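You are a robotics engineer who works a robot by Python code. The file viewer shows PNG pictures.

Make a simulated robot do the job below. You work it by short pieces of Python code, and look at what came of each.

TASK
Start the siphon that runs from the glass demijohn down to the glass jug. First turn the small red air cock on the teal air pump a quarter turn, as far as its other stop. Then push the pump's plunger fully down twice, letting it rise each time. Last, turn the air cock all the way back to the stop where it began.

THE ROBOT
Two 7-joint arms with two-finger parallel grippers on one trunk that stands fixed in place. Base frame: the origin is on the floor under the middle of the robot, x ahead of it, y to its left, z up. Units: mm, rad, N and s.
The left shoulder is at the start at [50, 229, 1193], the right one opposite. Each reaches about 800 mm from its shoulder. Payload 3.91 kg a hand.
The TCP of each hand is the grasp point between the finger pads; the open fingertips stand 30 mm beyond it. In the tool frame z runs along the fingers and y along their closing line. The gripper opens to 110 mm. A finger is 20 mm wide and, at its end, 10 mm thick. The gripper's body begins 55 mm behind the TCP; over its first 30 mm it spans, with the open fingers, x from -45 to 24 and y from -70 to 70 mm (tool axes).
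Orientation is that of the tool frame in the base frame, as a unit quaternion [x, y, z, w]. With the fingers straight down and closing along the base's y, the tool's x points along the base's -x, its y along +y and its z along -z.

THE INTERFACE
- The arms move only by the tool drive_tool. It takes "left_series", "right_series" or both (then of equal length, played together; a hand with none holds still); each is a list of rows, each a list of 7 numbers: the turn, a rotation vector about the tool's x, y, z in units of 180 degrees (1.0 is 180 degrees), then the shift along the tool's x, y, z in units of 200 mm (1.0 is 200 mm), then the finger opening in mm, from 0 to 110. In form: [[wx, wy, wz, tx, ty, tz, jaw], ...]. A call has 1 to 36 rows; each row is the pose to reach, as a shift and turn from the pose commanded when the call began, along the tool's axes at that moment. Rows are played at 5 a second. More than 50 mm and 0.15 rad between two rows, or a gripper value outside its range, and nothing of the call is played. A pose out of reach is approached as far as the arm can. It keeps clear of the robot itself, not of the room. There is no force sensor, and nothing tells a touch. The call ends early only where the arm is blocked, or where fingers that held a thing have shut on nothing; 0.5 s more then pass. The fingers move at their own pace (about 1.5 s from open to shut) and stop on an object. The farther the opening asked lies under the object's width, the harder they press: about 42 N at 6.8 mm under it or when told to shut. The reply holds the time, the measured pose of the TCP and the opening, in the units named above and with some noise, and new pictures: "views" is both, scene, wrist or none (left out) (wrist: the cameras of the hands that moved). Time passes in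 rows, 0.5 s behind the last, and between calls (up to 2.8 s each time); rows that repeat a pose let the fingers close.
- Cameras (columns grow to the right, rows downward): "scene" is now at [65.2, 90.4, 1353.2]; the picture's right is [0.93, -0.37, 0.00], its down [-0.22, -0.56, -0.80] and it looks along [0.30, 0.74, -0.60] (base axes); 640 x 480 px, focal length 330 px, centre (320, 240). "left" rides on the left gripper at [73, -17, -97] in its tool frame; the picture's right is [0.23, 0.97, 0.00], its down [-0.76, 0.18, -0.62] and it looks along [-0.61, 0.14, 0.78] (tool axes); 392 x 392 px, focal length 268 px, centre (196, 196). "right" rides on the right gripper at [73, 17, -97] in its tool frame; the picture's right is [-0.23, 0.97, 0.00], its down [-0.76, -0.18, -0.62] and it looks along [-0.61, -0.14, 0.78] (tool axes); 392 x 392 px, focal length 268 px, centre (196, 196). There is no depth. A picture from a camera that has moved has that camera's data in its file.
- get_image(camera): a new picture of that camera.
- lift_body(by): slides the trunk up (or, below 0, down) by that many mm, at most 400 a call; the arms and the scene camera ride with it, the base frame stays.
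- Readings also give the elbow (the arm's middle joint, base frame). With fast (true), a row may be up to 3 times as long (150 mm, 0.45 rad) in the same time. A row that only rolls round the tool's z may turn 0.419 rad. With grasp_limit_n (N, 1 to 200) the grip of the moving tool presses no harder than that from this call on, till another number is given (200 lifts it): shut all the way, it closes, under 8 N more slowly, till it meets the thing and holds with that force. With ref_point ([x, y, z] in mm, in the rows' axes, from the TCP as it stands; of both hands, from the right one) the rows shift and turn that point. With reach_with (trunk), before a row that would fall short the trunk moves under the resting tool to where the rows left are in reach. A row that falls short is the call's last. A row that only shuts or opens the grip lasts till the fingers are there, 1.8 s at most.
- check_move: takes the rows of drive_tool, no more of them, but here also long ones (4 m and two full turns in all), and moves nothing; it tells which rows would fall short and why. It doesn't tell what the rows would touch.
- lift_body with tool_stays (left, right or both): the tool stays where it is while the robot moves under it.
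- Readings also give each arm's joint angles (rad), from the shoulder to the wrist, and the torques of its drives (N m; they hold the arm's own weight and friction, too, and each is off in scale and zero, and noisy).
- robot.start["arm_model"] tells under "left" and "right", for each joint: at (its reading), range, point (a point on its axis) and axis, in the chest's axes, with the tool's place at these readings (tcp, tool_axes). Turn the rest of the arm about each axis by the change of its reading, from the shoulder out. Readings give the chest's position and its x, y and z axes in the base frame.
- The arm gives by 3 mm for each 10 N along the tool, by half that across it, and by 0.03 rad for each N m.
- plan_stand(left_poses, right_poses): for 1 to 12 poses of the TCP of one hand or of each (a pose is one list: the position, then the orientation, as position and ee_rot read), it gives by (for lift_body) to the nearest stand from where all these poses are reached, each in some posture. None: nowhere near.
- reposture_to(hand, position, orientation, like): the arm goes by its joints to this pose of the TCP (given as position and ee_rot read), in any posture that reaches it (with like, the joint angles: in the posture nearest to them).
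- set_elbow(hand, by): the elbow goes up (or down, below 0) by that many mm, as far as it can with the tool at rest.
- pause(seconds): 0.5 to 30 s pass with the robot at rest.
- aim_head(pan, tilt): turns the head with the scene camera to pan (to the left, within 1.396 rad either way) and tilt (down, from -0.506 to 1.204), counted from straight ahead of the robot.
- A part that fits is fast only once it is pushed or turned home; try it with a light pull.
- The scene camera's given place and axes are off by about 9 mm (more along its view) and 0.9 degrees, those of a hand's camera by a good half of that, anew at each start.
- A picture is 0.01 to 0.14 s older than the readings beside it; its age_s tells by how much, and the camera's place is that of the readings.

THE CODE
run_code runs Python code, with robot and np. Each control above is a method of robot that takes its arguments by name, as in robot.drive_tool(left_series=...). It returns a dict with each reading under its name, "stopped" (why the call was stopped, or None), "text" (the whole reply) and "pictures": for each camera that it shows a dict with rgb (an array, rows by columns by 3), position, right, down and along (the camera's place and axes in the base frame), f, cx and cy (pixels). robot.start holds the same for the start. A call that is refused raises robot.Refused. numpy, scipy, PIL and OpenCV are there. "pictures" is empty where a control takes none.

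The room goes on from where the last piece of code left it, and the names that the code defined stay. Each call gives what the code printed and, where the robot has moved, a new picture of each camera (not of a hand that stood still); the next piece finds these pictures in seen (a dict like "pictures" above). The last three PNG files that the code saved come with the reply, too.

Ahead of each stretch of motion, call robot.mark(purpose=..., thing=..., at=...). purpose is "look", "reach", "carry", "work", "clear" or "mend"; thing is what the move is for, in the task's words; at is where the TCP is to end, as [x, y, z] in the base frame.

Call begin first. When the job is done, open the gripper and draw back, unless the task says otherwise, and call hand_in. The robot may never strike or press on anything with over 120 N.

Request:
begin()

```text
The code runs in /workdir/runs/start0.
time_s: 0.0
left_position: [327.5, 377.7, 1257.8]
left_ee_rot: [-0.001, 1.0, 0.0, 0.0]
left_grip_width: 109.7
left_joint angles: [0.098, 2.203, 0.307, 1.827, 2.297, -1.747, 0.394]
left_joint torques: [6.49, 6.72, 3.36, -3.15, 0.0, -0.03, -0.04]
left_elbow: [50.0, 475.0, 1382.9]
right_position: [282.8, 53.6, 1227.9]
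right_ee_rot: [0.0, 1.0, 0.001, 0.0]
right_grip_width: 110.1
right_joint angles: [1.99, 0.058, -1.22, 1.712, -1.084, 1.85, -1.342]
right_joint torques: [9.94, 2.51, 4.54, -2.52, 0.0, 0.09, 0.15]
right_elbow: [331.0, -229.1, 1324.7]
trunk travel left (down, up): [-413.0, 90.0]
chest position: [-1.6, -1.0, 1194.1]
chest axes: [[1.0, 0.0004, 0.0], [-0.0004, 1.0, 0.0], [0.0, 0.0, 1.0]]
head pan, tilt: [1.192, 0.642]
at 0 s; pictures: scene, right, left
```

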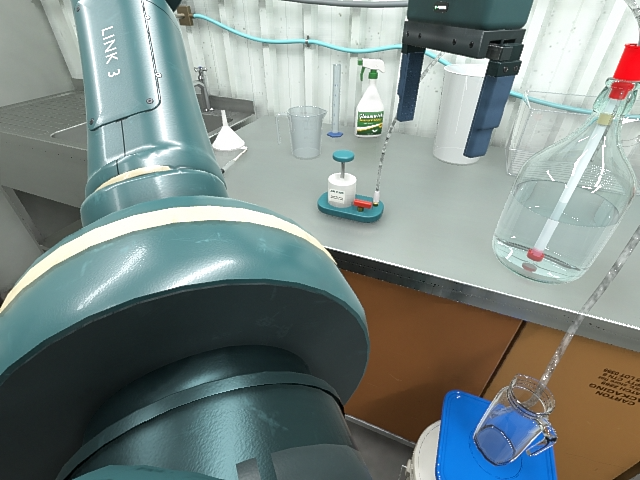

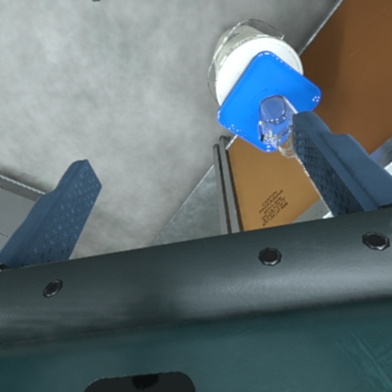

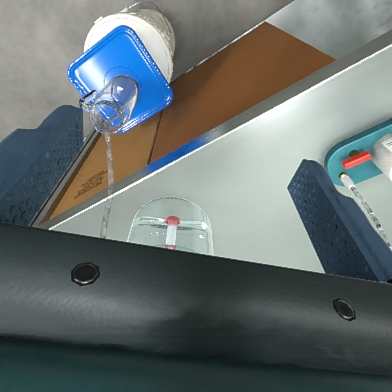

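```python
from PIL import Image
import json
s=robot.start
print(s.keys())
for k,v in s['pictures'].items():
    print(k,{a:(b if a!='rgb' else b.shape) for a,b in v.items()})
print(s['arm_model'])
def crop(p,box,name,sc=6):
    im=Image.fromarray(np.asarray(p['rgb']).astype(np.uint8)).crop(box)
    im=im.resize((im.width*sc,im.height*sc),Image.LANCZOS); im.save(name)
crop(s['pictures']['scene'],(300,130,420,240),'a.png',8)
crop(s['pictures']['left'],(292,100,392,220),'b.png',8)
crop(s['pictures']['scene'],(0,0,640,480),'c.png',2)
```

```text
dict_keys(['stopped', 'text', 'time_s', 'left_position', 'left_ee_rot', 'left_grip_width', 'left_joint angles', 'left_joint torques', 'left_elbow', 'right_position', 'right_ee_rot', 'right_grip_width', 'right_joint angles', 'right_joint torques', 'right_elbow', 'trunk travel left (down, up)', 'chest position', 'chest axes', 'head pan, tilt', 'pictures', 'arm_model'])
scene {'position': array([  65.2,   90.4, 1353.2]), 'right': array([ 0.9295, -0.3688,  0.    ]), 'down': array([-0.2208, -0.5565, -0.8009]), 'along': array([ 0.2954,  0.7445, -0.5988]), 'f': 330.5, 'cx': 320.0, 'cy': 240.0, 'age_s': 0.041, 'rgb': (480, 640, 3)}
right {'position': array([ 210.1,   71.2, 1324.3]), 'right': array([ 2.258e-01,  9.741e-01, -4.000e-04]), 'down': array([ 0.7621, -0.1765,  0.6229]), 'along': array([ 0.6067, -0.141 , -0.7823]), 'f': 268.5, 'cx': 196.0, 'cy': 196.0, 'age_s': 0.044, 'rgb': (392, 392, 3)}
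left {'position': array([ 253.7,  360.3, 1354.6]), 'right': array([-0.228 ,  0.9737, -0.0015]), 'down': array([0.7596, 0.1788, 0.6252]), 'along': array([ 0.609 ,  0.1413, -0.7804]), 'f': 268.5, 'cx': 196.0, 'cy': 196.0, 'age_s': 0.028, 'rgb': (392, 392, 3)}
{'left': {'at': [0.09791, 2.20243, 0.30648, 1.82771, 2.29668, -1.7462, 0.39392], 'range': [[-1.15192, 2.96706], [-0.40143, 2.56563], [-2.56563, 2.56563], [0.03491, 2.51327], [-2.86234, 2.86234], [-2.00713, 2.00713], [-3.00197, 3.00197]], 'point': [[50.0, 164.6, 0.0], [50.0, 229.0, 0.0], [44.6, 304.1, 54.7], [50.6, 475.6, 188.9], [141.5, 454.1, 218.8], [327.0, 377.1, 254.5], [327.0, 377.1, 199.5]], 'axis': [[0.0, -1.0, 0.0], [0.9952, 0.0, 0.0977], [0.0577, -0.807, -0.5877], [0.3754, 0.563, -0.7363], [-0.9094, 0.3773, -0.1751], [-0.3833, -0.9236, -0.0001], [-0.0006, 0.0001, 1.0]], 'slides': [False, False, False, False, False, False, False], 'tcp': [327.1, 377.1, 64.5], 'tool_axes': [[-1.0, -0.0007, -0.0006], [-0.0007, 1.0, -0.0001], [0.0006, -0.0001, -1.0]]}, 'right': {'at': [1.99037, 0.05847, -1.21981, 1.71269, -1.0835, 1.8497, -1.34251], 'range': [[-1.15192, 2.96706], [-0.40143, 2.56563], [-2.56563, 2.56563], [0.03491, 2.51327], [-2.86234, 2.86234], [-2.00713, 2.00713], [-3.00197, 3.00197]], 'point': [[50.0, -164.6, 0.0], [50.0, -229.0, 0.0], [134.8, -234.4, 37.8], [330.8, -228.4, 132.8], [327.7, -137.0, 168.2], [283.2, 54.0, 224.4], [283.2, 54.0, 169.4]], 'axis': [[0.0, -1.0, 0.0], [0.4073, 0.0, -0.9133], [0.9117, -0.0584, 0.4066], [-0.4008, -0.3432, 0.8495], [-0.218, 0.9363, 0.2754], [-0.974, -0.2268, 0.0001], [-0.0001, 0.0001, -1.0]], 'slides': [False, False, False, False, False, False, False], 'tcp': [283.2, 54.0, 34.4], 'tool_axes': [[-1.0, -0.0004, 0.0001], [-0.0004, 1.0, 0.0001], [-0.0001, 0.0001, -1.0]]}}
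at 0 s; pictures: a.png, b.png, c.png
```

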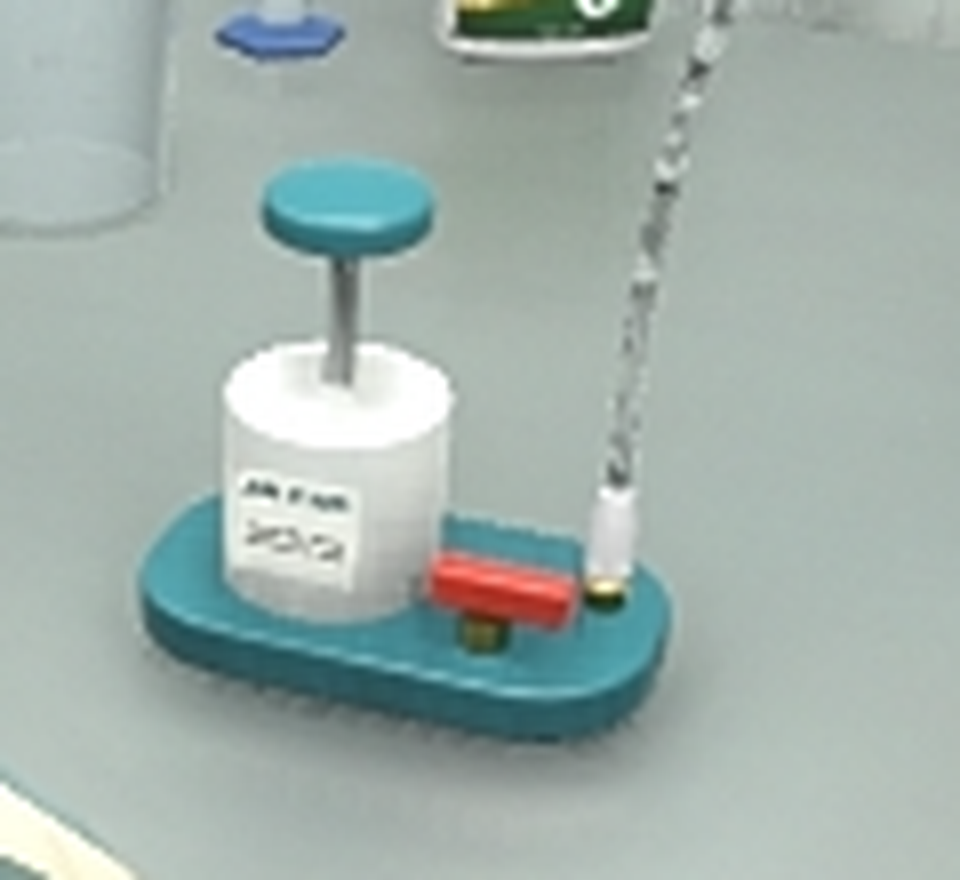

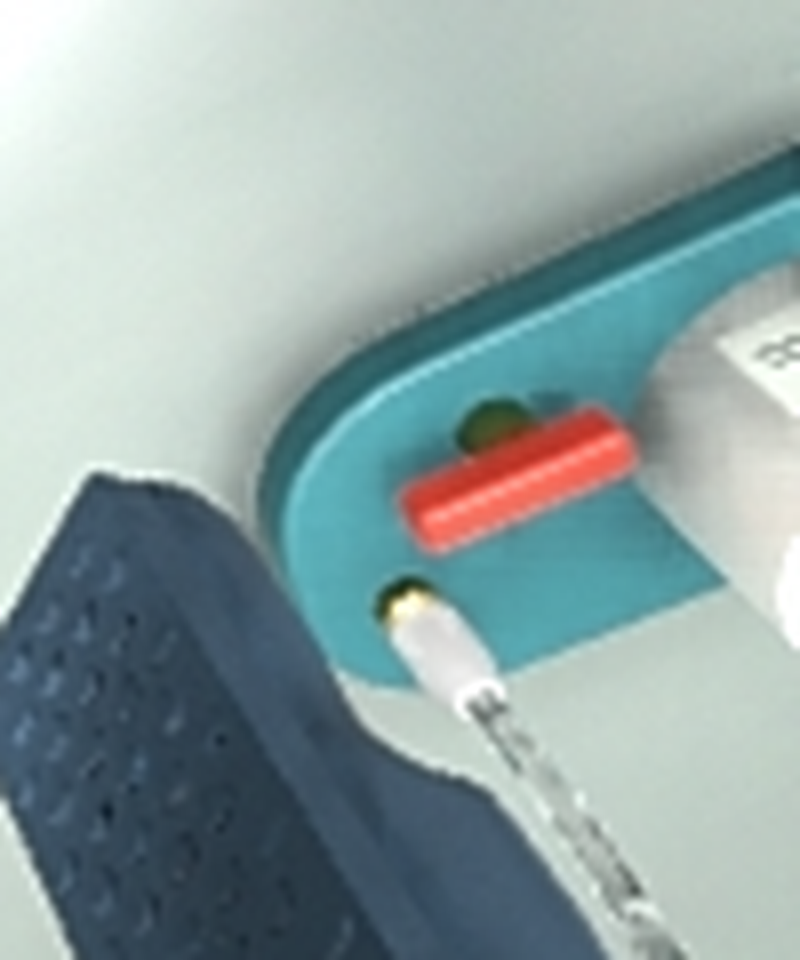

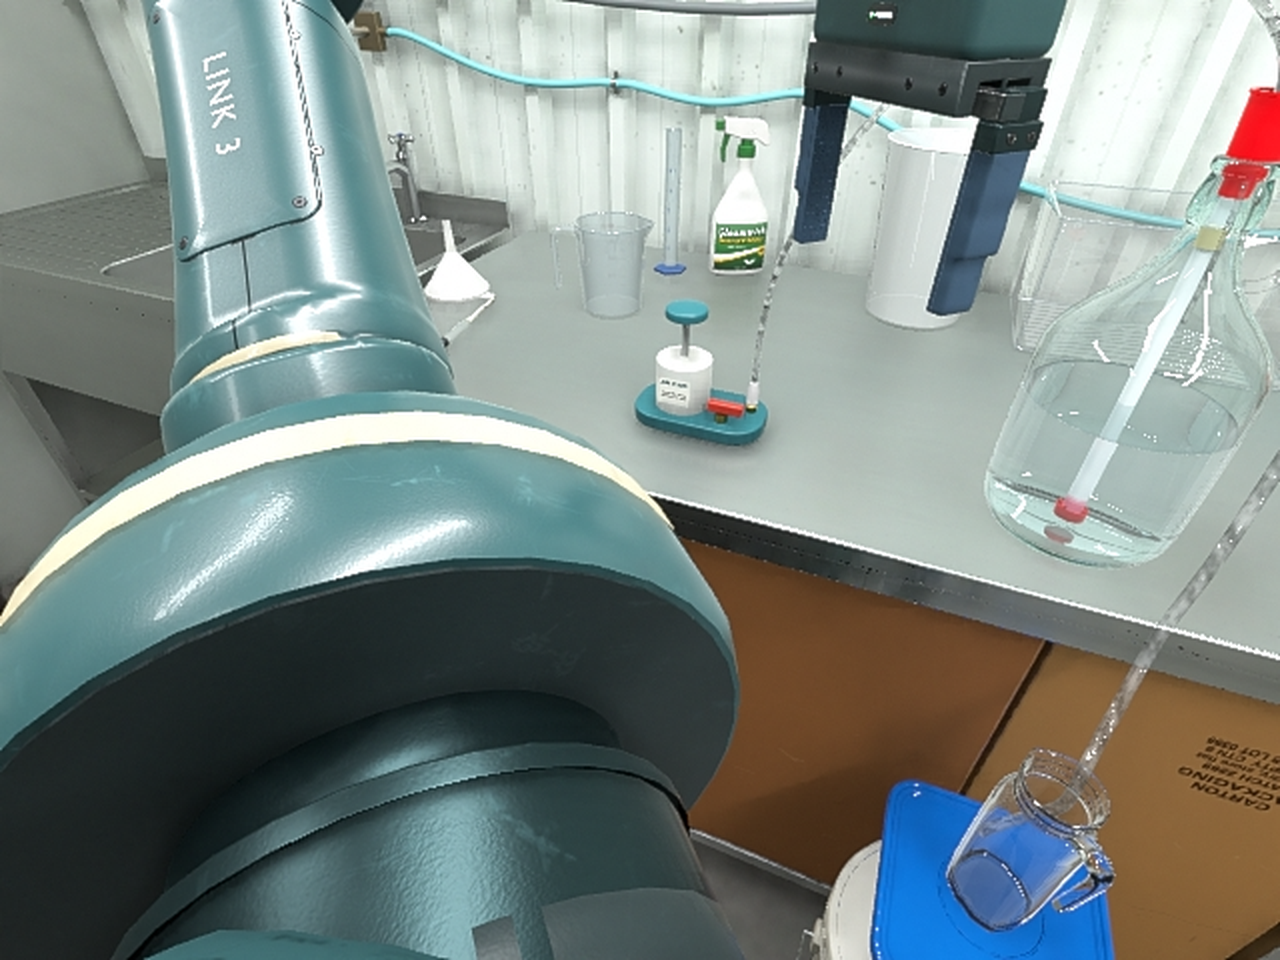

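```python
def ray(p,u,v):
    d=np.array(p['along'])+np.array(p['right'])*(u-p['cx'])/p['f']+np.array(p['down'])*(v-p['cy'])/p['f']
    return np.array(p['position'],float),d/np.linalg.norm(d)
def tri(obs):
    A=np.zeros((3,3));b=np.zeros(3);rs=[]
    for p,u,v in obs:
        o,d=ray(p,u,v);M=np.eye(3)-np.outer(d,d);A+=M;b+=M@o;rs.append((o,M))
    x=np.linalg.solve(A,b)
    return x.round(1),[round(float(np.linalg.norm(M@(x-o))),1) for o,M in rs]
def onz(p,u,v,z):
    o,d=ray(p,u,v);return (o+d*(z-o[2])/d[2]).round(1)
def proj(p,x):
    r=np.array(x)-p['position'];z=r@p['along']
    return np.array([p['cx']+p['f']*(r@p['right'])/z,p['cy']+p['f']*(r@p['down'])/z])
S0=s['pictures']['scene'];L0=s['pictures']['left'];R0=s['pictures']['right']
print('cock',tri([(S0,362.75,203.5),(L0,357,160)]))
print('cock end R',tri([(S0,371.5,205),(L0,344,165)]))
print('cock end L',tri([(S0,354.5,202),(L0,370,154.5)]))
print('barb',tri([(S0,375.5,203.75),(L0,342.6,175.4)]))
print('stem',tri([(S0,360.5,209.5),(L0,353.8,153.5)]))
print('red foot',tri([(S0,536,255),(L0,173,221)]))
```

```text
cock (array([426.1, 699.9, 940.2]), [6.2, 6.2])
cock end R (array([438.5, 679.3, 945. ]), [6.2, 6.2])
cock end L (array([412.5, 718.1, 937.2]), [5.9, 5.9])
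barb (array([465.1, 701.4, 930.7]), [7.6, 7.6])
stem (array([421.6, 699.4, 924.3]), [6.8, 6.8])
red foot (array([655.8, 404.6, 936. ]), [2.7, 2.7])
at 0 s; pictures: none, as the robot has not moved
```

```python
def plane(p,a,b):
    o,d1=ray(p,*a);_,d2=ray(p,*b);n=np.cross(d1,d2);return o,n/np.linalg.norm(n)
for z in (880,900,920):
    print(z,'edge S',onz(S0,330,248,z),onz(S0,636,328,z),'L',onz(L0,50,222,z),onz(L0,388,34,z))
# pump features
for z in (905,915,925):
    print(z,'cyl front bottom',onz(S0,341,207.3,z),'base ends',onz(S0,318,201.5,z),onz(S0,384,207,z))
def onplane(p,u,v,pt,n):
    o,d=ray(p,u,v);n=np.array(n,float);return (o+d*((np.array(pt)-o)@n)/(d@n)).round(1)
barb=np.array([465,701,930.]);dj=np.array([680,425,930.])
n=np.cross(dj-barb,[0,0,1])
for uv in [(377,191),(381,162),(387,138),(396,120),(425,72),(440,55),(625,2),(636,45),(622,90)]:
    print(uv,onplane(S0,*uv,barb,n))
c=onz(S0,341.3,201,918);print('cyl centre',c)
nn=c-S0['position'];nn[2]=0
for uv in [(342.3,179),(343.5,154),(333,155.5),(354.5,155.5),(328,179),(356.7,179)]:
    print(uv,onplane(S0,*uv,c,nn))
crop(S0,(380,0,560,180),'a.png',5)
crop(L0,(0,0,392,392),'b.png',3)
```

```text
880 edge S [308.8 641.4 880. ] [721.  232.4 880. ] L [786.  115.5 880. ] [248.6 659.2 880. ]
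900 edge S [298.5 618.1 900. ] [693.2 226.4 900. ] L [763.6 125.8 900. ] [248.9 646.6 900. ]
920 edge S [288.2 594.9 920. ] [665.5 220.4 920. ] L [741.2 136.2 920. ] [249.1 634.  920. ]
905 cyl front bottom [389.8 759.9 905. ] base ends [344.9 810.  905. ] [494.9 719.9 905. ]
915 cyl front bottom [382.6 745.  915. ] base ends [338.7 793.9 915. ] [485.3 705.8 915. ]
925 cyl front bottom [375.3 730.1 925. ] base ends [332.4 777.9 925. ] [475.7 691.8 925. ]
(377, 191) [460.  707.4 965.2]
(381, 162) [ 460.9  706.2 1040.8]
(387, 138) [ 465.4  700.5 1098.3]
(396, 120) [ 474.5  688.9 1139.3]
(425, 72) [ 501.   654.7 1234.4]
(440, 55) [ 514.3  637.8 1263.9]
(625, 2) [ 657.6  453.8 1343.2]
(636, 45) [ 678.8  426.6 1294.3]
(622, 90) [ 684.8  418.9 1236.1]
cyl centre [394.3 769.1 918. ]
(342.3, 179) [394.4 769.1 981. ]
(343.5, 154) [ 394.6  769.  1046.3]
(333, 155.5) [ 372.2  779.8 1041.8]
(354.5, 155.5) [ 418.2  757.5 1043.3]
(328, 179) [362.2 784.7 979.7]
(356.7, 179) [426.5 753.5 982.3]
at 0 s; pictures: a.png, b.png
```

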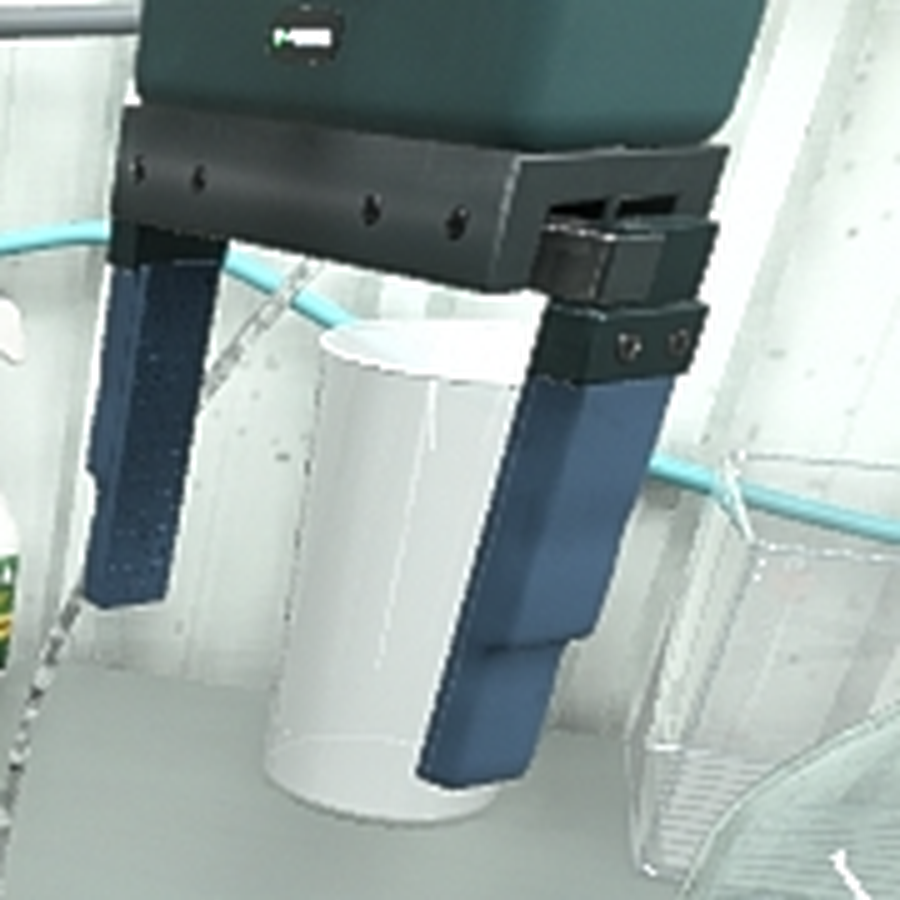

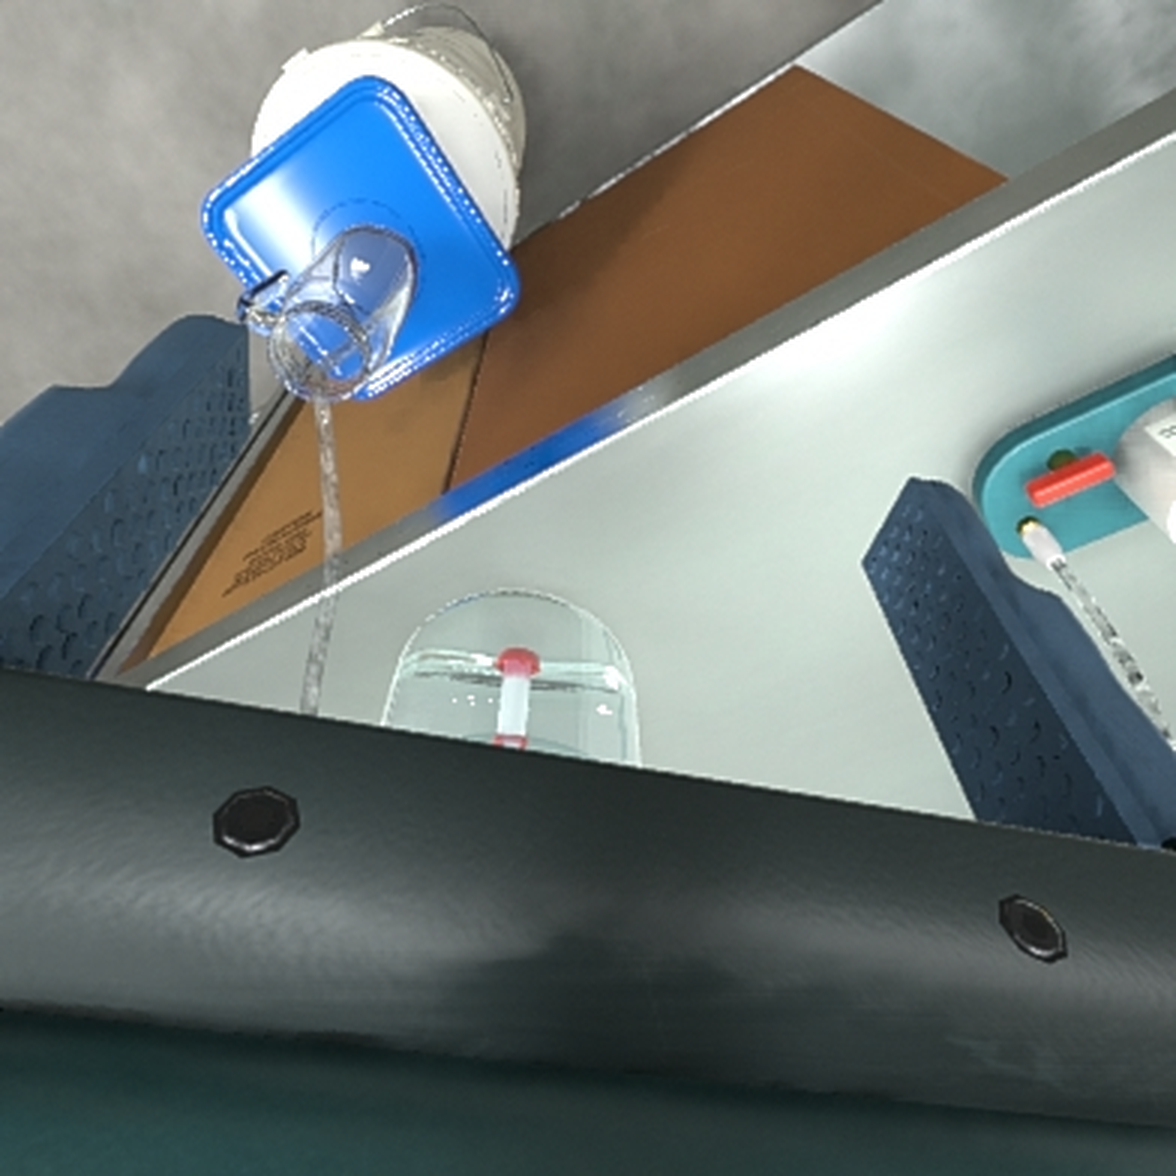

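```python
from scipy.spatial.transform import Rotation as Rot, Slerp
def ori(az,tilt):
    # az: horizontal direction from fingertips to hand body (deg); camera on the underside
    a=np.radians(az);t=np.radians(tilt);h=np.array([np.cos(a),np.sin(a),0]);up=np.array([0,0,1.])
    z=-h*np.sin(t)-up*np.cos(t);x=h*np.cos(t)-up*np.sin(t);y=np.cross(z,x)
    return Rot.from_matrix(np.c_[x,y,z])
cmd={'p':np.array(s['left_position'],float),'R':Rot.from_quat(s['left_ee_rot']),'j':110.}
def rows_of(poses):
    out=[]
    for p,R,j in poses:
        w=(cmd['R'].inv()*R).as_rotvec()/np.pi;t=cmd['R'].inv().apply(np.array(p)-cmd['p'])/200
        out.append([*map(float,w),*map(float,t),float(j)])
    return out
def seg(a,b,step=30,ang=0.11,n=None,ease=True):
    p0,R0_,j0=a;p1,R1,j1=b;p0=np.array(p0,float);p1=np.array(p1,float)
    if n is None:
        n=int(np.ceil(max(np.linalg.norm(p1-p0)/step,(R0_.inv()*R1).magnitude()/ang,1)))
    sl=Slerp([0,1],Rot.concatenate([R0_,R1]));out=[]
    for i in range(1,n+1):
        t=i/n
        if ease: t=0.5*t+0.5*(3*t*t-2*t**3)
        out.append((p0+(p1-p0)*t,sl(min(t,1)),j0+(j1-j0)*t))
    return out
def now(): return (cmd['p'].copy(),cmd['R'],cmd['j'])
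log=[]
def go(poses,**kw):
    r=robot.drive_tool(left_series=rows_of(poses),**kw)
    cmd['p']=np.array(poses[-1][0],float);cmd['R']=poses[-1][1];cmd['j']=poses[-1][2]
    log.append(r)
    e=(Rot.from_quat(r['left_ee_rot'])*cmd['R'].inv()).as_rotvec()
    print('stopped',r['stopped'],'pos',r['left_position'],'err',(np.array(r['left_position'])-cmd['p']).round(1),'rot err deg',np.degrees(e).round(2),'jaw',r['left_grip_width'])
    print(' q',r['left_joint angles'],'tau',r['left_joint torques'],'elbow',r['left_elbow'],'chest',r['chest position'])
    return r
C=np.array([426,700,938.])
W1=(np.array([408,625,1055.]),ori(259,25),80)
def gp(az,tilt,back=0):
    R=ori(az,tilt);return (C-R.apply([0,0,22+back]),R,35)
for name,ps in {'cw':[W1,gp(304,45,50),gp(304,45),gp(259,45),gp(214,45)],'ccw':[W1,gp(214,45,50),gp(214,45),gp(259,45),gp(304,45)]}.items():
    r=robot.check_move(left_series=rows_of(ps));print(name,r['text'])
```

```text
cw left hand would fall short: row 2, 3, 4 (row 2: joint 1 at its end (1 is at the shoulder); short by 7.0 mm and 0.07 rad; another posture of the arm reaches the last pose; with reach_with the robot looks for a place from which the rows are in reach)
ccw every row is in reach
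at 0 s; pictures: scene
```

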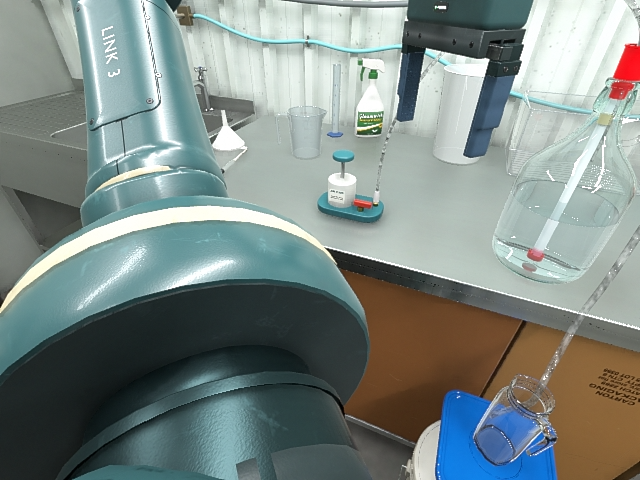

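```python
from scipy.optimize import least_squares
AM=s['arm_model']['left'];chest=np.array(s['chest position'])
def fk(q,ch=None):
    ch=chest if ch is None else ch
    R=np.eye(3);t=np.zeros(3);pts=[]
    for i in range(7):
        p=np.array(AM['point'][i]);a=np.array(AM['axis'][i]);pts.append(R@p+t+ch)
        Ri=Rot.from_rotvec(a*(q[i]-AM['at'][i])).as_matrix()
        t=R@(p-Ri@p)+t;R=R@Ri
    return R@np.array(AM['tcp'])+t+ch,Rot.from_matrix(R@np.array(AM['tool_axes']).T),pts
lo,hi=np.array(AM['range']).T
def ik(p,R,q0,w=1.0,ez=None,ch=None):
    def f(q):
        a,b,pts=fk(q,ch);r=np.r_[a-p,300*(b*R.inv()).as_rotvec(),w*(q-q0)]
        return r if ez is None else np.r_[r,0.05*(pts[3][2]-ez)]
    r=least_squares(f,np.clip(q0,lo+1e-3,hi-1e-3),bounds=(lo,hi));return r.x,np.linalg.norm(r.fun[:6])
def sim(ps,q,ez=None,ch=None):
    a=now()
    for b in ps:
        for p,R,j in seg(a,b): q,e=ik(p,R,q,ez=ez,ch=ch)
        a=b;pts=fk(q,ch)[2];print(q.round(2),round(e,1),'elbow',pts[3].round(),'wrist',pts[5].round())
q0=np.array(s['left_joint angles'])
print('cw');sim([W1,gp(304,45,50),gp(304,45),gp(259,45),gp(214,45)],q0)
print('ccw');sim([W1,gp(214,45,50),gp(214,45),gp(259,45),gp(304,45)],q0)
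for ps in ([W1],[W1,gp(304,45,20)],[W1,gp(304,38,40),gp(304,38),gp(259,38),gp(214,38)]):
    print(robot.check_move(left_series=rows_of(ps))['text'])
```

```text
cw
[-0.31  2.03 -0.06  1.52  1.59 -1.15  1.48] 0.0 elbow [ 109.  507. 1318.] wrist [ 393.  546. 1227.]
[-1.15  2.48  0.    0.92  2.02 -1.24  2.07] 15.8 elbow [ 280.  419. 1275.] wrist [ 514.  540. 1131.]
[-1.15  2.39  0.    0.98  1.93 -1.15  2.11] 28.8 elbow [ 264.  439. 1268.] wrist [ 483.  563. 1104.]
[-0.88  2.32 -0.24  1.42  1.31 -0.62  2.1 ] 0.0 elbow [ 221.  458. 1312.] wrist [ 397.  553. 1088.]
[-0.41  2.01 -0.52  1.49  0.48 -0.12  1.92] 0.0 elbow [ 113.  513. 1298.] wrist [ 302.  616. 1088.]
ccw
[-0.31  2.03 -0.06  1.52  1.59 -1.15  1.48] 0.0 elbow [ 109.  507. 1318.] wrist [ 393.  546. 1227.]
[ 0.16  1.97 -0.86  1.68  0.96 -0.28  1.26] 0.0 elbow [  44.  519. 1302.] wrist [ 272.  596. 1123.]
[ 0.03  1.79 -0.66  1.49  1.07 -0.32  1.04] 0.0 elbow [  62.  533. 1250.] wrist [ 302.  616. 1088.]
[ 0.41  1.31 -0.48  1.42  0.56 -1.35  1.48] 0.0 elbow [ 100.  525. 1120.] wrist [ 397.  553. 1088.]
[ 1.    0.86 -0.6   0.69  0.18 -1.75  1.73] 0.0 elbow [ 234.  456. 1094.] wrist [ 510.  576. 1088.]
every row is in reach
left hand would fall short: row 2 (row 2: joint 1 at its end (1 is at the shoulder); short by 13.0 mm and 0.105 rad; another posture of the arm reaches the last pose; with reach_with the robot looks for a place from which the rows are in reach)
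left hand would fall short: row 2, 3, 4 (row 2: joint 1 at its end (1 is at the shoulder); short by 3.0 mm and 0.017 rad; another posture of the arm reaches the last pose; with reach_with the robot looks for a place from which the rows are in reach)
at 0 s; pictures: scene
```

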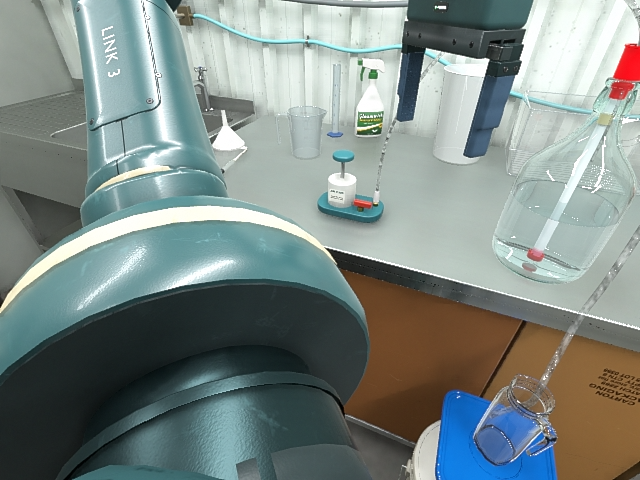

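```python
for ez in (1200,1150,1100):
    q=q0.copy()
    for k in range(6): q,e=ik(W1[0],W1[1],q,ez=ez)
    print('ez',ez,q.round(2),e,fk(q)[2][3].round())
    for t in np.linspace(0,1,6):
        p,R,pts=fk(q0+(q-q0)*t);print('   ',p.round(),R.apply([0,0,1]).round(2),pts[3].round())
    sv=dict(cmd);cmd.update(p=W1[0],R=W1[1])
    sim([gp(304,45,50),gp(304,45),gp(259,45),gp(214,45),(np.array([394,769,1090.]),ori(214,0),0)],q)
    cmd.update(sv)
```

```text
ez 1200 [-1.15  1.66  1.22  1.52  1.17 -1.56  1.4 ] 0.007856076254261357 [  93.  535. 1206.]
    [ 325.  376. 1259.] [ 0.  0. -1.] [  49.  474. 1383.]
    [ 377.  399. 1224.] [ 0.06  0.06 -1.  ] [  91.  492. 1353.]
    [ 417.  433. 1183.] [ 0.11  0.1  -0.99] [ 116.  507. 1313.]
    [ 439.  482. 1138.] [ 0.14  0.17 -0.98] [ 124.  519. 1272.]
    [ 438.  547. 1092.] [ 0.14  0.27 -0.95] [ 115.  529. 1234.]
    [ 408.  625. 1055.] [ 0.08  0.41 -0.91] [  93.  535. 1206.]
[-1.15  2.48  0.    0.92  2.02 -1.24  2.07] 15.8 elbow [ 280.  419. 1275.] wrist [ 514.  540. 1131.]
[-1.15  2.39  0.    0.98  1.93 -1.15  2.11] 28.8 elbow [ 264.  439. 1268.] wrist [ 483.  563. 1104.]
[-0.88  2.32 -0.24  1.42  1.31 -0.62  2.1 ] 0.0 elbow [ 221.  458. 1312.] wrist [ 397.  553. 1088.]
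[-0.41  2.01 -0.52  1.49  0.48 -0.12  1.92] 0.0 elbow [ 113.  513. 1298.] wrist [ 302.  616. 1088.]
[-1.15  2.15  0.    0.19 -0.35  1.56  2.77] 31.0 elbow [ 211.  488. 1244.] wrist [ 374.  738. 1277.]
ez 1150 [-1.15  1.66  1.22  1.52  1.17 -1.56  1.4 ] 0.0690372702243452 [  93.  535. 1206.]
    [ 325.  376. 1259.] [ 0.  0. -1.] [  49.  474. 1383.]
    [ 377.  399. 1224.] [ 0.06  0.06 -1.  ] [  91.  492. 1353.]
    [ 417.  433. 1183.] [ 0.11  0.1  -0.99] [ 116.  507. 1313.]
    [ 439.  482. 1138.] [ 0.14  0.17 -0.98] [ 124.  519. 1272.]
    [ 438.  547. 1092.] [ 0.14  0.27 -0.95] [ 115.  529. 1234.]
    [ 408.  625. 1055.] [ 0.08  0.41 -0.91] [  93.  535. 1206.]
[-1.15  2.48  0.    0.92  2.02 -1.24  2.07] 15.8 elbow [ 280.  419. 1275.] wrist [ 514.  540. 1131.]
[-1.15  2.39  0.    0.98  1.93 -1.15  2.11] 28.8 elbow [ 264.  439. 1268.] wrist [ 483.  563. 1104.]
[-0.88  2.32 -0.24  1.42  1.31 -0.62  2.1 ] 0.0 elbow [ 221.  458. 1312.] wrist [ 397.  553. 1088.]
[-0.41  2.01 -0.52  1.49  0.48 -0.12  1.92] 0.0 elbow [ 113.  513. 1298.] wrist [ 302.  616. 1088.]
[-1.15  2.15  0.    0.19 -0.35  1.56  2.77] 31.0 elbow [ 211.  488. 1244.] wrist [ 374.  738. 1277.]
ez 1100 [-1.15  1.66  1.22  1.52  1.17 -1.56  1.4 ] 0.13021763274193965 [  93.  535. 1206.]
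    [ 325.  376. 1259.] [ 0.  0. -1.] [  49.  474. 1383.]
    [ 377.  399. 1224.] [ 0.06  0.06 -1.  ] [  91.  492. 1353.]
    [ 417.  433. 1183.] [ 0.11  0.1  -0.99] [ 116.  507. 1313.]
    [ 439.  482. 1138.] [ 0.14  0.17 -0.98] [ 124.  519. 1272.]
    [ 438.  547. 1092.] [ 0.14  0.27 -0.95] [ 115.  529. 1234.]
    [ 408.  625. 1055.] [ 0.08  0.41 -0.91] [  93.  535. 1206.]
[-1.15  2.48  0.    0.92  2.02 -1.24  2.07] 15.8 elbow [ 280.  419. 1275.] wrist [ 514.  540. 1131.]
[-1.15  2.39  0.    0.98  1.93 -1.15  2.11] 28.8 elbow [ 264.  439. 1268.] wrist [ 483.  563. 1104.]
[-0.88  2.32 -0.24  1.42  1.31 -0.62  2.1 ] 0.0 elbow [ 221.  458. 1312.] wrist [ 397.  553. 1088.]
[-0.41  2.01 -0.52  1.49  0.48 -0.12  1.92] 0.0 elbow [ 113.  513. 1298.] wrist [ 302.  616. 1088.]
[-1.15  2.15  0.    0.19 -0.35  1.56  2.77] 31.0 elbow [ 211.  488. 1244.] wrist [ 374.  738. 1277.]
at 0 s; pictures: none, as the robot has not moved
```

```python
for seed in ([0.9,1.9,-1.2,1.5,1.4,-1.3,1.4],[0.9,1.5,-1.2,1.5,1.0,-1.5,1.4],[0.9,1.3,-0.6,1.5,1.0,-1.6,1.4],[0.8,1.1,-0.3,1.5,.8,-1.7,1.4]):
    q,e=ik(W1[0],W1[1],np.array(seed))
    print('seed',q.round(2),e,fk(q)[2][3].round())
    for t in np.linspace(0,1,5):
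        p,R,pts=fk(q0+(q-q0)*t);print('   ',p.round(),R.apply([0,0,1]).round(2),pts[3].round())
    sv=dict(cmd);cmd.update(p=W1[0],R=W1[1])
    sim([gp(304,45,50),gp(304,45),gp(259,45),gp(214,45),(np.array([390,760,1090.]),ori(230,20),0)],q)
    cmd.update(sv)
```

```text
seed [ 1.18  1.48 -1.04  1.52  1.1  -1.63  1.36] 0.004652819545566182 [  95.  535. 1186.]
    [ 325.  376. 1259.] [ 0.  0. -1.] [  49.  474. 1383.]
    [ 328.  490. 1225.] [ 0.12  0.05 -0.99] [  19.  507. 1327.]
    [ 334.  571. 1161.] [ 0.14  0.12 -0.98] [  18.  529. 1266.]
    [ 359.  612. 1094.] [ 0.11  0.24 -0.97] [  47.  538. 1215.]
    [ 408.  625. 1055.] [ 0.08  0.41 -0.91] [  95.  535. 1186.]
[ 1.26  0.93 -1.19  0.76  0.61 -1.81  1.88] 0.0 elbow [ 240.  466. 1140.] wrist [ 530.  546. 1123.]
[ 1.19  0.96 -1.18  0.69  0.63 -1.69  1.87] 0.0 elbow [ 231.  470. 1129.] wrist [ 510.  576. 1088.]
[ 0.99  1.42 -1.23  1.42  0.7  -1.26  1.61] 0.0 elbow [ 107.  531. 1163.] wrist [ 397.  553. 1088.]
[ 0.88  1.69 -1.31  1.49  1.08 -0.47  0.83] 0.0 elbow [  38.  538. 1209.] wrist [ 302.  616. 1088.]
[ 1.36  1.39 -0.94  0.85  1.16 -1.52  0.26] 0.0 elbow [ 120.  530. 1190.] wrist [ 348.  710. 1269.]
seed [ 1.14  1.47 -0.99  1.52  1.09 -1.64  1.36] 0.001548607181637552 [  95.  535. 1185.]
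    [ 325.  376. 1259.] [ 0.  0. -1.] [  49.  474. 1383.]
    [ 330.  489. 1225.] [ 0.12  0.05 -0.99] [  20.  507. 1327.]
    [ 335.  570. 1162.] [ 0.14  0.13 -0.98] [  20.  529. 1267.]
    [ 360.  612. 1096.] [ 0.11  0.24 -0.97] [  48.  538. 1215.]
    [ 408.  625. 1055.] [ 0.08  0.41 -0.91] [  95.  535. 1185.]
[ 1.25  0.93 -1.15  0.76  0.58 -1.82  1.87] 0.0 elbow [ 240.  466. 1138.] wrist [ 530.  546. 1123.]
[ 1.17  0.95 -1.15  0.69  0.6  -1.7   1.86] 0.0 elbow [ 231.  470. 1126.] wrist [ 510.  576. 1088.]
[ 0.95  1.42 -1.19  1.42  0.7  -1.26  1.61] 0.0 elbow [ 107.  531. 1162.] wrist [ 397.  553. 1088.]
[ 0.84  1.69 -1.28  1.49  1.08 -0.47  0.84] 0.0 elbow [  39.  538. 1211.] wrist [ 302.  616. 1088.]
[ 1.33  1.39 -0.9   0.85  1.15 -1.52  0.26] 0.0 elbow [ 121.  530. 1189.] wrist [ 348.  710. 1269.]
seed [ 0.84  1.44 -0.64  1.52  1.04 -1.68  1.34] 0.0008802141950794381 [  98.  534. 1171.]
    [ 325.  376. 1259.] [ 0.  0. -1.] [  49.  474. 1383.]
    [ 338.  481. 1227.] [ 0.12  0.07 -0.99] [  30.  508. 1328.]
    [ 348.  561. 1171.] [ 0.14  0.16 -0.98] [  33.  529. 1269.]
    [ 369.  608. 1107.] [ 0.11  0.27 -0.96] [  56.  538. 1214.]
    [ 408.  625. 1055.] [ 0.08  0.41 -0.91] [  98.  534. 1171.]
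[ 1.14  0.89 -0.87  0.76  0.37 -1.85  1.8 ] 0.0 elbow [ 242.  459. 1120.] wrist [ 530.  546. 1123.]
[ 1.07  0.91 -0.86  0.69  0.39 -1.73  1.8 ] 0.0 elbow [ 231.  464. 1109.] wrist [ 510.  576. 1088.]
[ 0.69  1.39 -0.87  1.42  0.65 -1.29  1.57] 0.0 elbow [ 104.  530. 1148.] wrist [ 397.  553. 1088.]
[ 0.52  1.71 -1.01  1.49  1.09 -0.43  0.89] 0.0 elbow [  45.  537. 1222.] wrist [ 302.  616. 1088.]
[ 1.16  1.35 -0.63  0.85  1.04 -1.57  0.23] 0.0 elbow [ 127.  528. 1178.] wrist [ 348.  710. 1269.]
seed [ 0.59  1.36 -0.3   1.52  0.94 -1.76  1.29] 0.003965350699103731 [ 104.  530. 1146.]
    [ 325.  376. 1259.] [ 0.  0. -1.] [  49.  474. 1383.]
    [ 344.  475. 1229.] [ 0.12  0.08 -0.99] [  39.  510. 1325.]
    [ 358.  555. 1178.] [ 0.16  0.18 -0.97] [  45.  531. 1262.]
    [ 377.  606. 1115.] [ 0.13  0.29 -0.95] [  67.  538. 1200.]
    [ 408.  625. 1055.] [ 0.08  0.41 -0.91] [ 104.  530. 1146.]
[ 1.07  0.85 -0.67  0.76  0.2  -1.87  1.74] 0.0 elbow [ 245.  452. 1106.] wrist [ 530.  546. 1123.]
[ 1.01  0.87 -0.65  0.69  0.22 -1.75  1.74] 0.0 elbow [ 234.  458. 1096.] wrist [ 510.  576. 1088.]
[ 0.48  1.34 -0.58  1.42  0.59 -1.33  1.51] 0.0 elbow [ 101.  527. 1129.] wrist [ 397.  553. 1088.]
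[ 0.21  1.75 -0.78  1.49  1.08 -0.37  0.96] 0.0 elbow [  54.  536. 1237.] wrist [ 302.  616. 1088.]
[-0.49  1.92  0.14  0.85  1.96 -1.16  0.26] 0.0 elbow [ 117.  519. 1280.] wrist [ 348.  710. 1269.]
at 0 s; pictures: none, as the robot has not moved
```

```python
robot.mark(purpose='reach',thing='red air cock',at=W1[0].tolist())
r=robot.reposture_to(hand='left',position=W1[0].tolist(),orientation=W1[1].as_quat().tolist(),like=[0.84,1.44,-0.64,1.52,1.04,-1.68,1.34])
print(r['text'])
cmd.update(p=W1[0].copy(),R=W1[1]);rW1=r
```

```text
time_s: 2.3
left_position: [407.7, 625.3, 1054.8]
left_ee_rot: [-0.62, 0.754, 0.138, 0.167]
left_grip_width: 109.7
left_joint angles: [0.812, 1.445, -0.614, 1.529, 1.04, -1.681, 1.342]
left_joint torques: [8.9, 7.99, 4.49, 0.62, -0.31, 0.23, -0.01]
left_elbow: [99.0, 535.7, 1171.6]
right_position: [282.7, 53.5, 1228.1]
right_ee_rot: [0.0, 1.0, 0.001, 0.0]
right_grip_width: 110.1
right_joint angles: [1.99, 0.058, -1.22, 1.712, -1.084, 1.85, -1.342]
right_joint torques: [9.85, 2.28, 4.19, -2.77, -0.03, 0.08, 0.2]
right_elbow: [331.0, -229.1, 1324.7]
trunk travel left (down, up): [-413.0, 90.0]
chest position: [-1.8, -1.0, 1194.1]
chest axes: [[1.0, 0.0, 0.0002], [0.0, 1.0, 0.0], [-0.0002, 0.0, 1.0]]
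head pan, tilt: [1.192, 0.642]
at 2 s; pictures: scene, left
```

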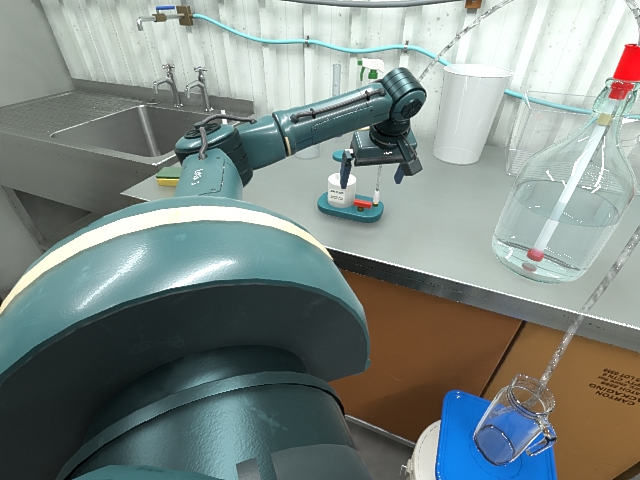

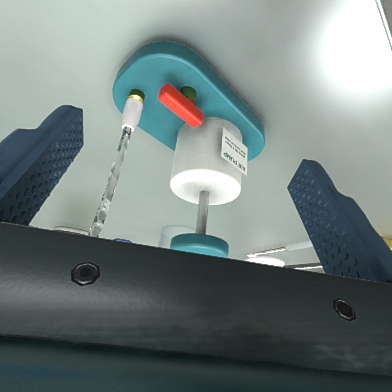

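```python
def avg(cam,n=4):
    ps=[robot.get_image(camera=cam)['pictures'][cam] for _ in range(n)]
    p=dict(ps[-1]);p['rgb']=np.mean([np.asarray(a['rgb'],float) for a in ps],0)
    for k in ('position','right','down','along'): p[k]=np.mean([a[k] for a in ps],0)
    return p
L1=avg('left');S1=avg('scene')
crop(L1,(100,30,280,270),'a.png',5)
crop(L1,(110,60,220,150),'b.png',10)
crop(S1,(300,55,450,235),'c.png',6)
print({k:v for k,v in L1.items() if k!='rgb'})
```

```text
{'position': array([ 404.3,  516. , 1112.4]), 'right': array([-0.9953, -0.015 , -0.0954]), 'down': array([-0.0918,  0.4529,  0.8868]), 'along': array([ 0.0299,  0.8914, -0.4522]), 'f': 268.5, 'cx': 196.0, 'cy': 196.0, 'age_s': 0.026}
at 2 s; pictures: a.png, b.png, c.png
```

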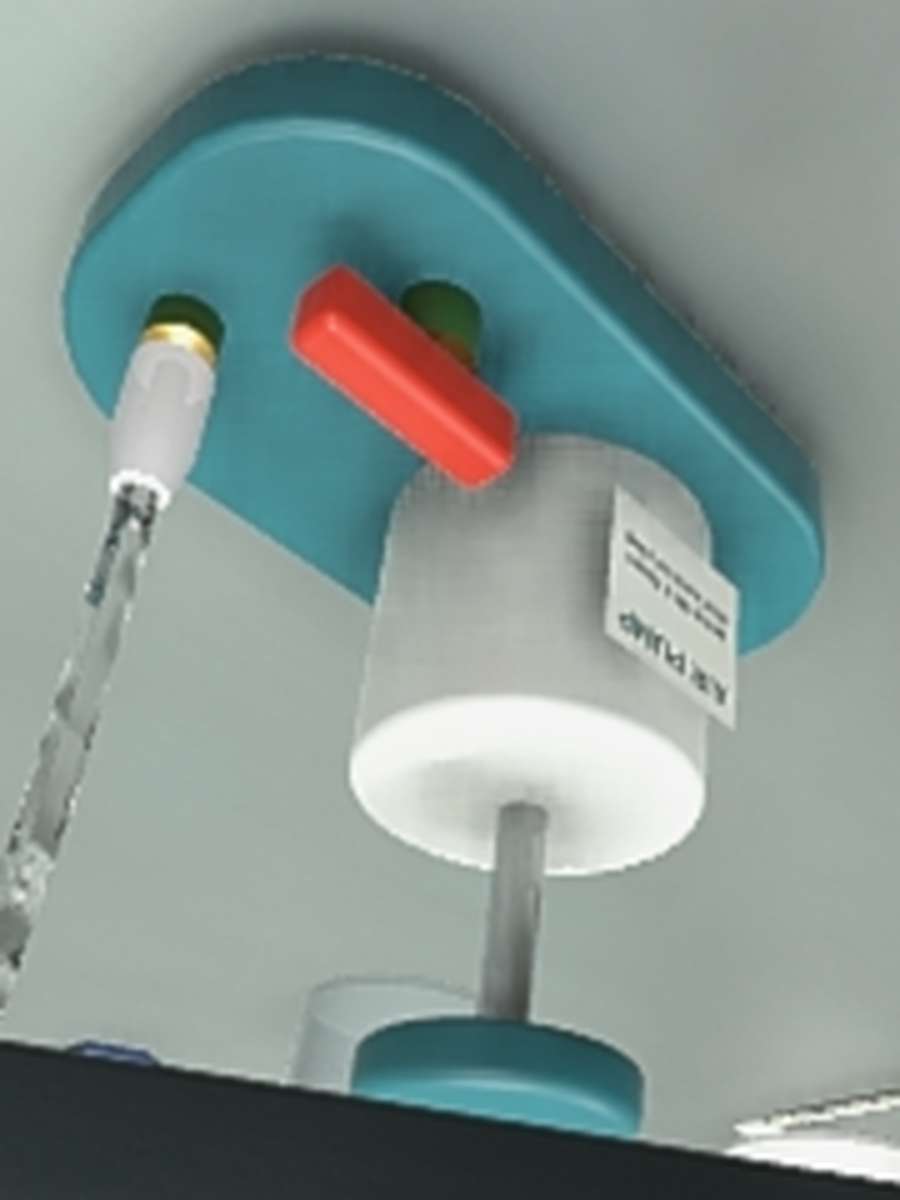

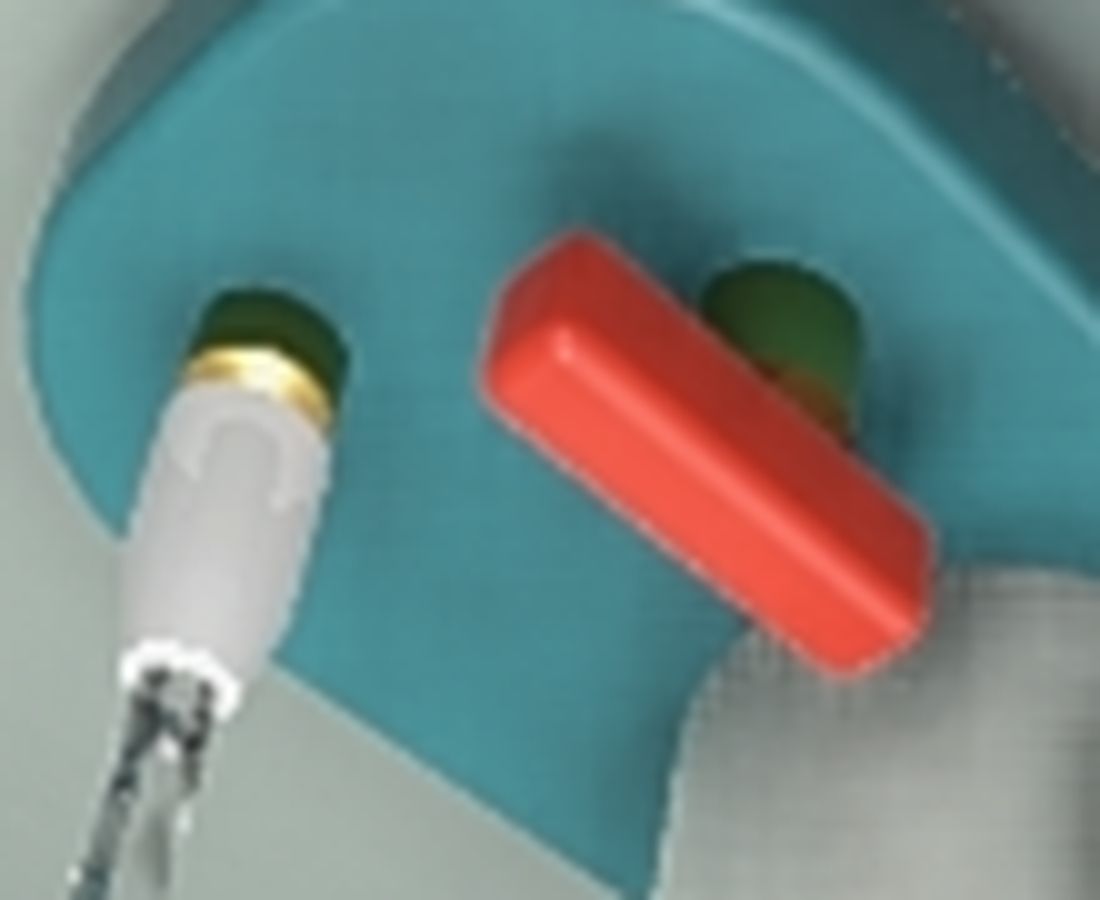

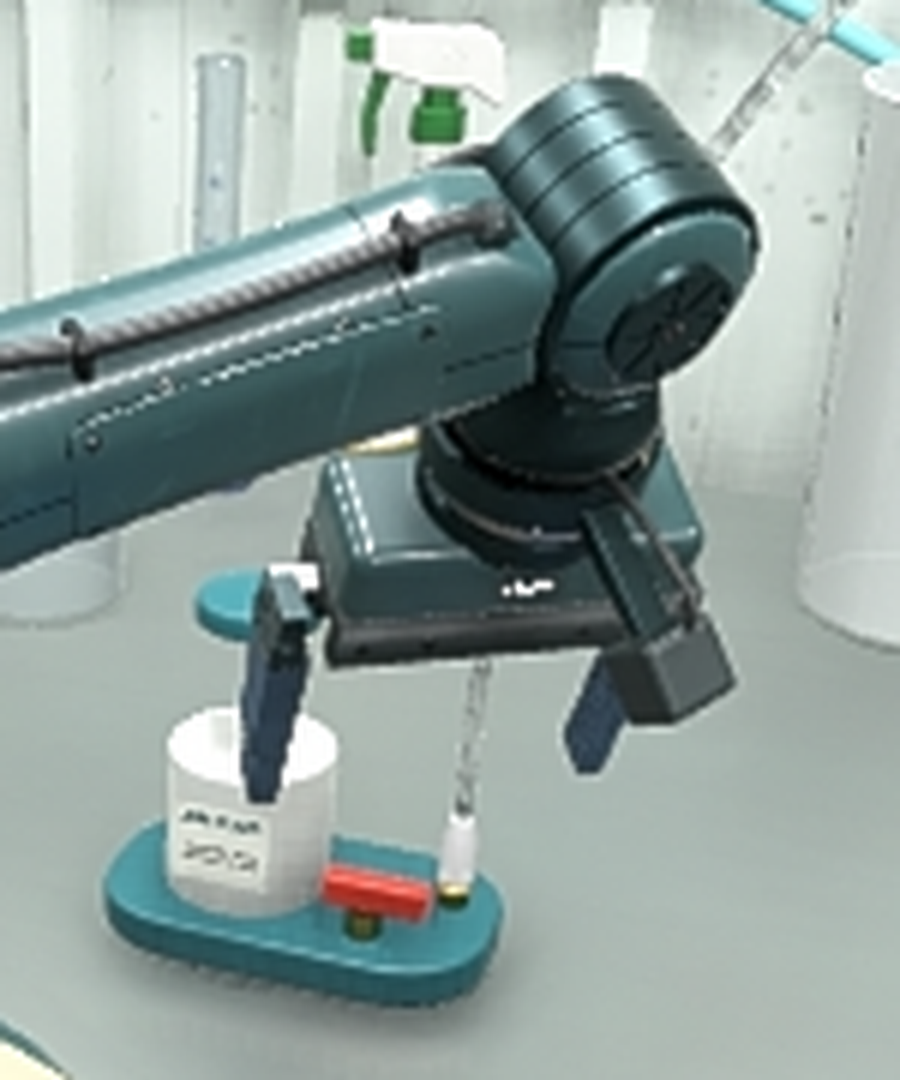

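```python
import cv2
def redc(p,box):
    a=np.asarray(p['rgb'],float)[box[1]:box[3],box[0]:box[2]]
    m=(a[...,0]-a[...,1]>50)&(a[...,0]-a[...,2]>50)&(a[...,1]-a[...,2]<25)
    ys,xs=np.nonzero(m);return xs.mean()+box[0]+.5,ys.mean()+box[1]+.5
print(redc(S1,(345,190,374,215)),redc(L0,(330,140,385,172)),redc(L1,(150,70,215,135)))
def toolpt(r,x): return np.array(r['left_position'])+Rot.from_quat(r['left_ee_rot']).apply(x)
for x in ([10,-55,30],[-10,-55,30],[10,55,30],[-10,55,30]):
    print(x,proj(L1,toolpt(rW1,x)).round(1),proj(S0,toolpt(s,x)).round(1),proj(S1,toolpt(rW1,x)).round(1))
print('handle',tri([(L0,*redc(L0,(330,140,385,172))),(L1,*redc(L1,(150,70,215,135)))]))
print('sleeve top',tri([(L0,292+482/8,100+700/8),(L1,128,128.7)]))
print('stem base',tri([(L0,292+493/8,100+428/8),(L1,188,92.5)]))
im=Image.fromarray(avg('left',10)['rgb'].astype(np.uint8))
src=np.float32([[247,175.5],[221,156.5],[223,127],[247.5,147.5]]);dst=np.float32([[0,0],[600,0],[600,500],[0,500]])+50
H=cv2.getPerspectiveTransform(src-.5,dst)
Image.fromarray(cv2.warpPerspective(np.array(im),H,(700,600),flags=cv2.INTER_CUBIC)).save('a.png')
crop(L1,(0,80,392,300),'b.png',4)
```

```text
(np.float64(362.6363636363636), np.float64(203.8)) (np.float64(356.68390804597703), np.float64(159.76819923371647)) (np.float64(180.9611344537815), np.float64(105.9905462184874))
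[10, -55, 30] [ 93.6 119.4] [472.6 153.4] [401.4 185.2]
[-10, -55, 30] [ 93.7 153.9] [488.5 150.5] [398.8 177.9]
[10, 55, 30] [297.6 162.8] [408.4 120.9] [351.6 189.7]
[-10, 55, 30] [282.3 190.7] [422.1 119.1] [349.6 182.1]
handle (array([434.4, 702.5, 928. ]), [2.4, 2.4])
sleeve top (array([484.4, 719.5, 943.9]), [1.0, 1.0])
stem base (array([429.1, 698.4, 915.4]), [2.9, 2.9])
at 2 s; pictures: a.png, b.png
```

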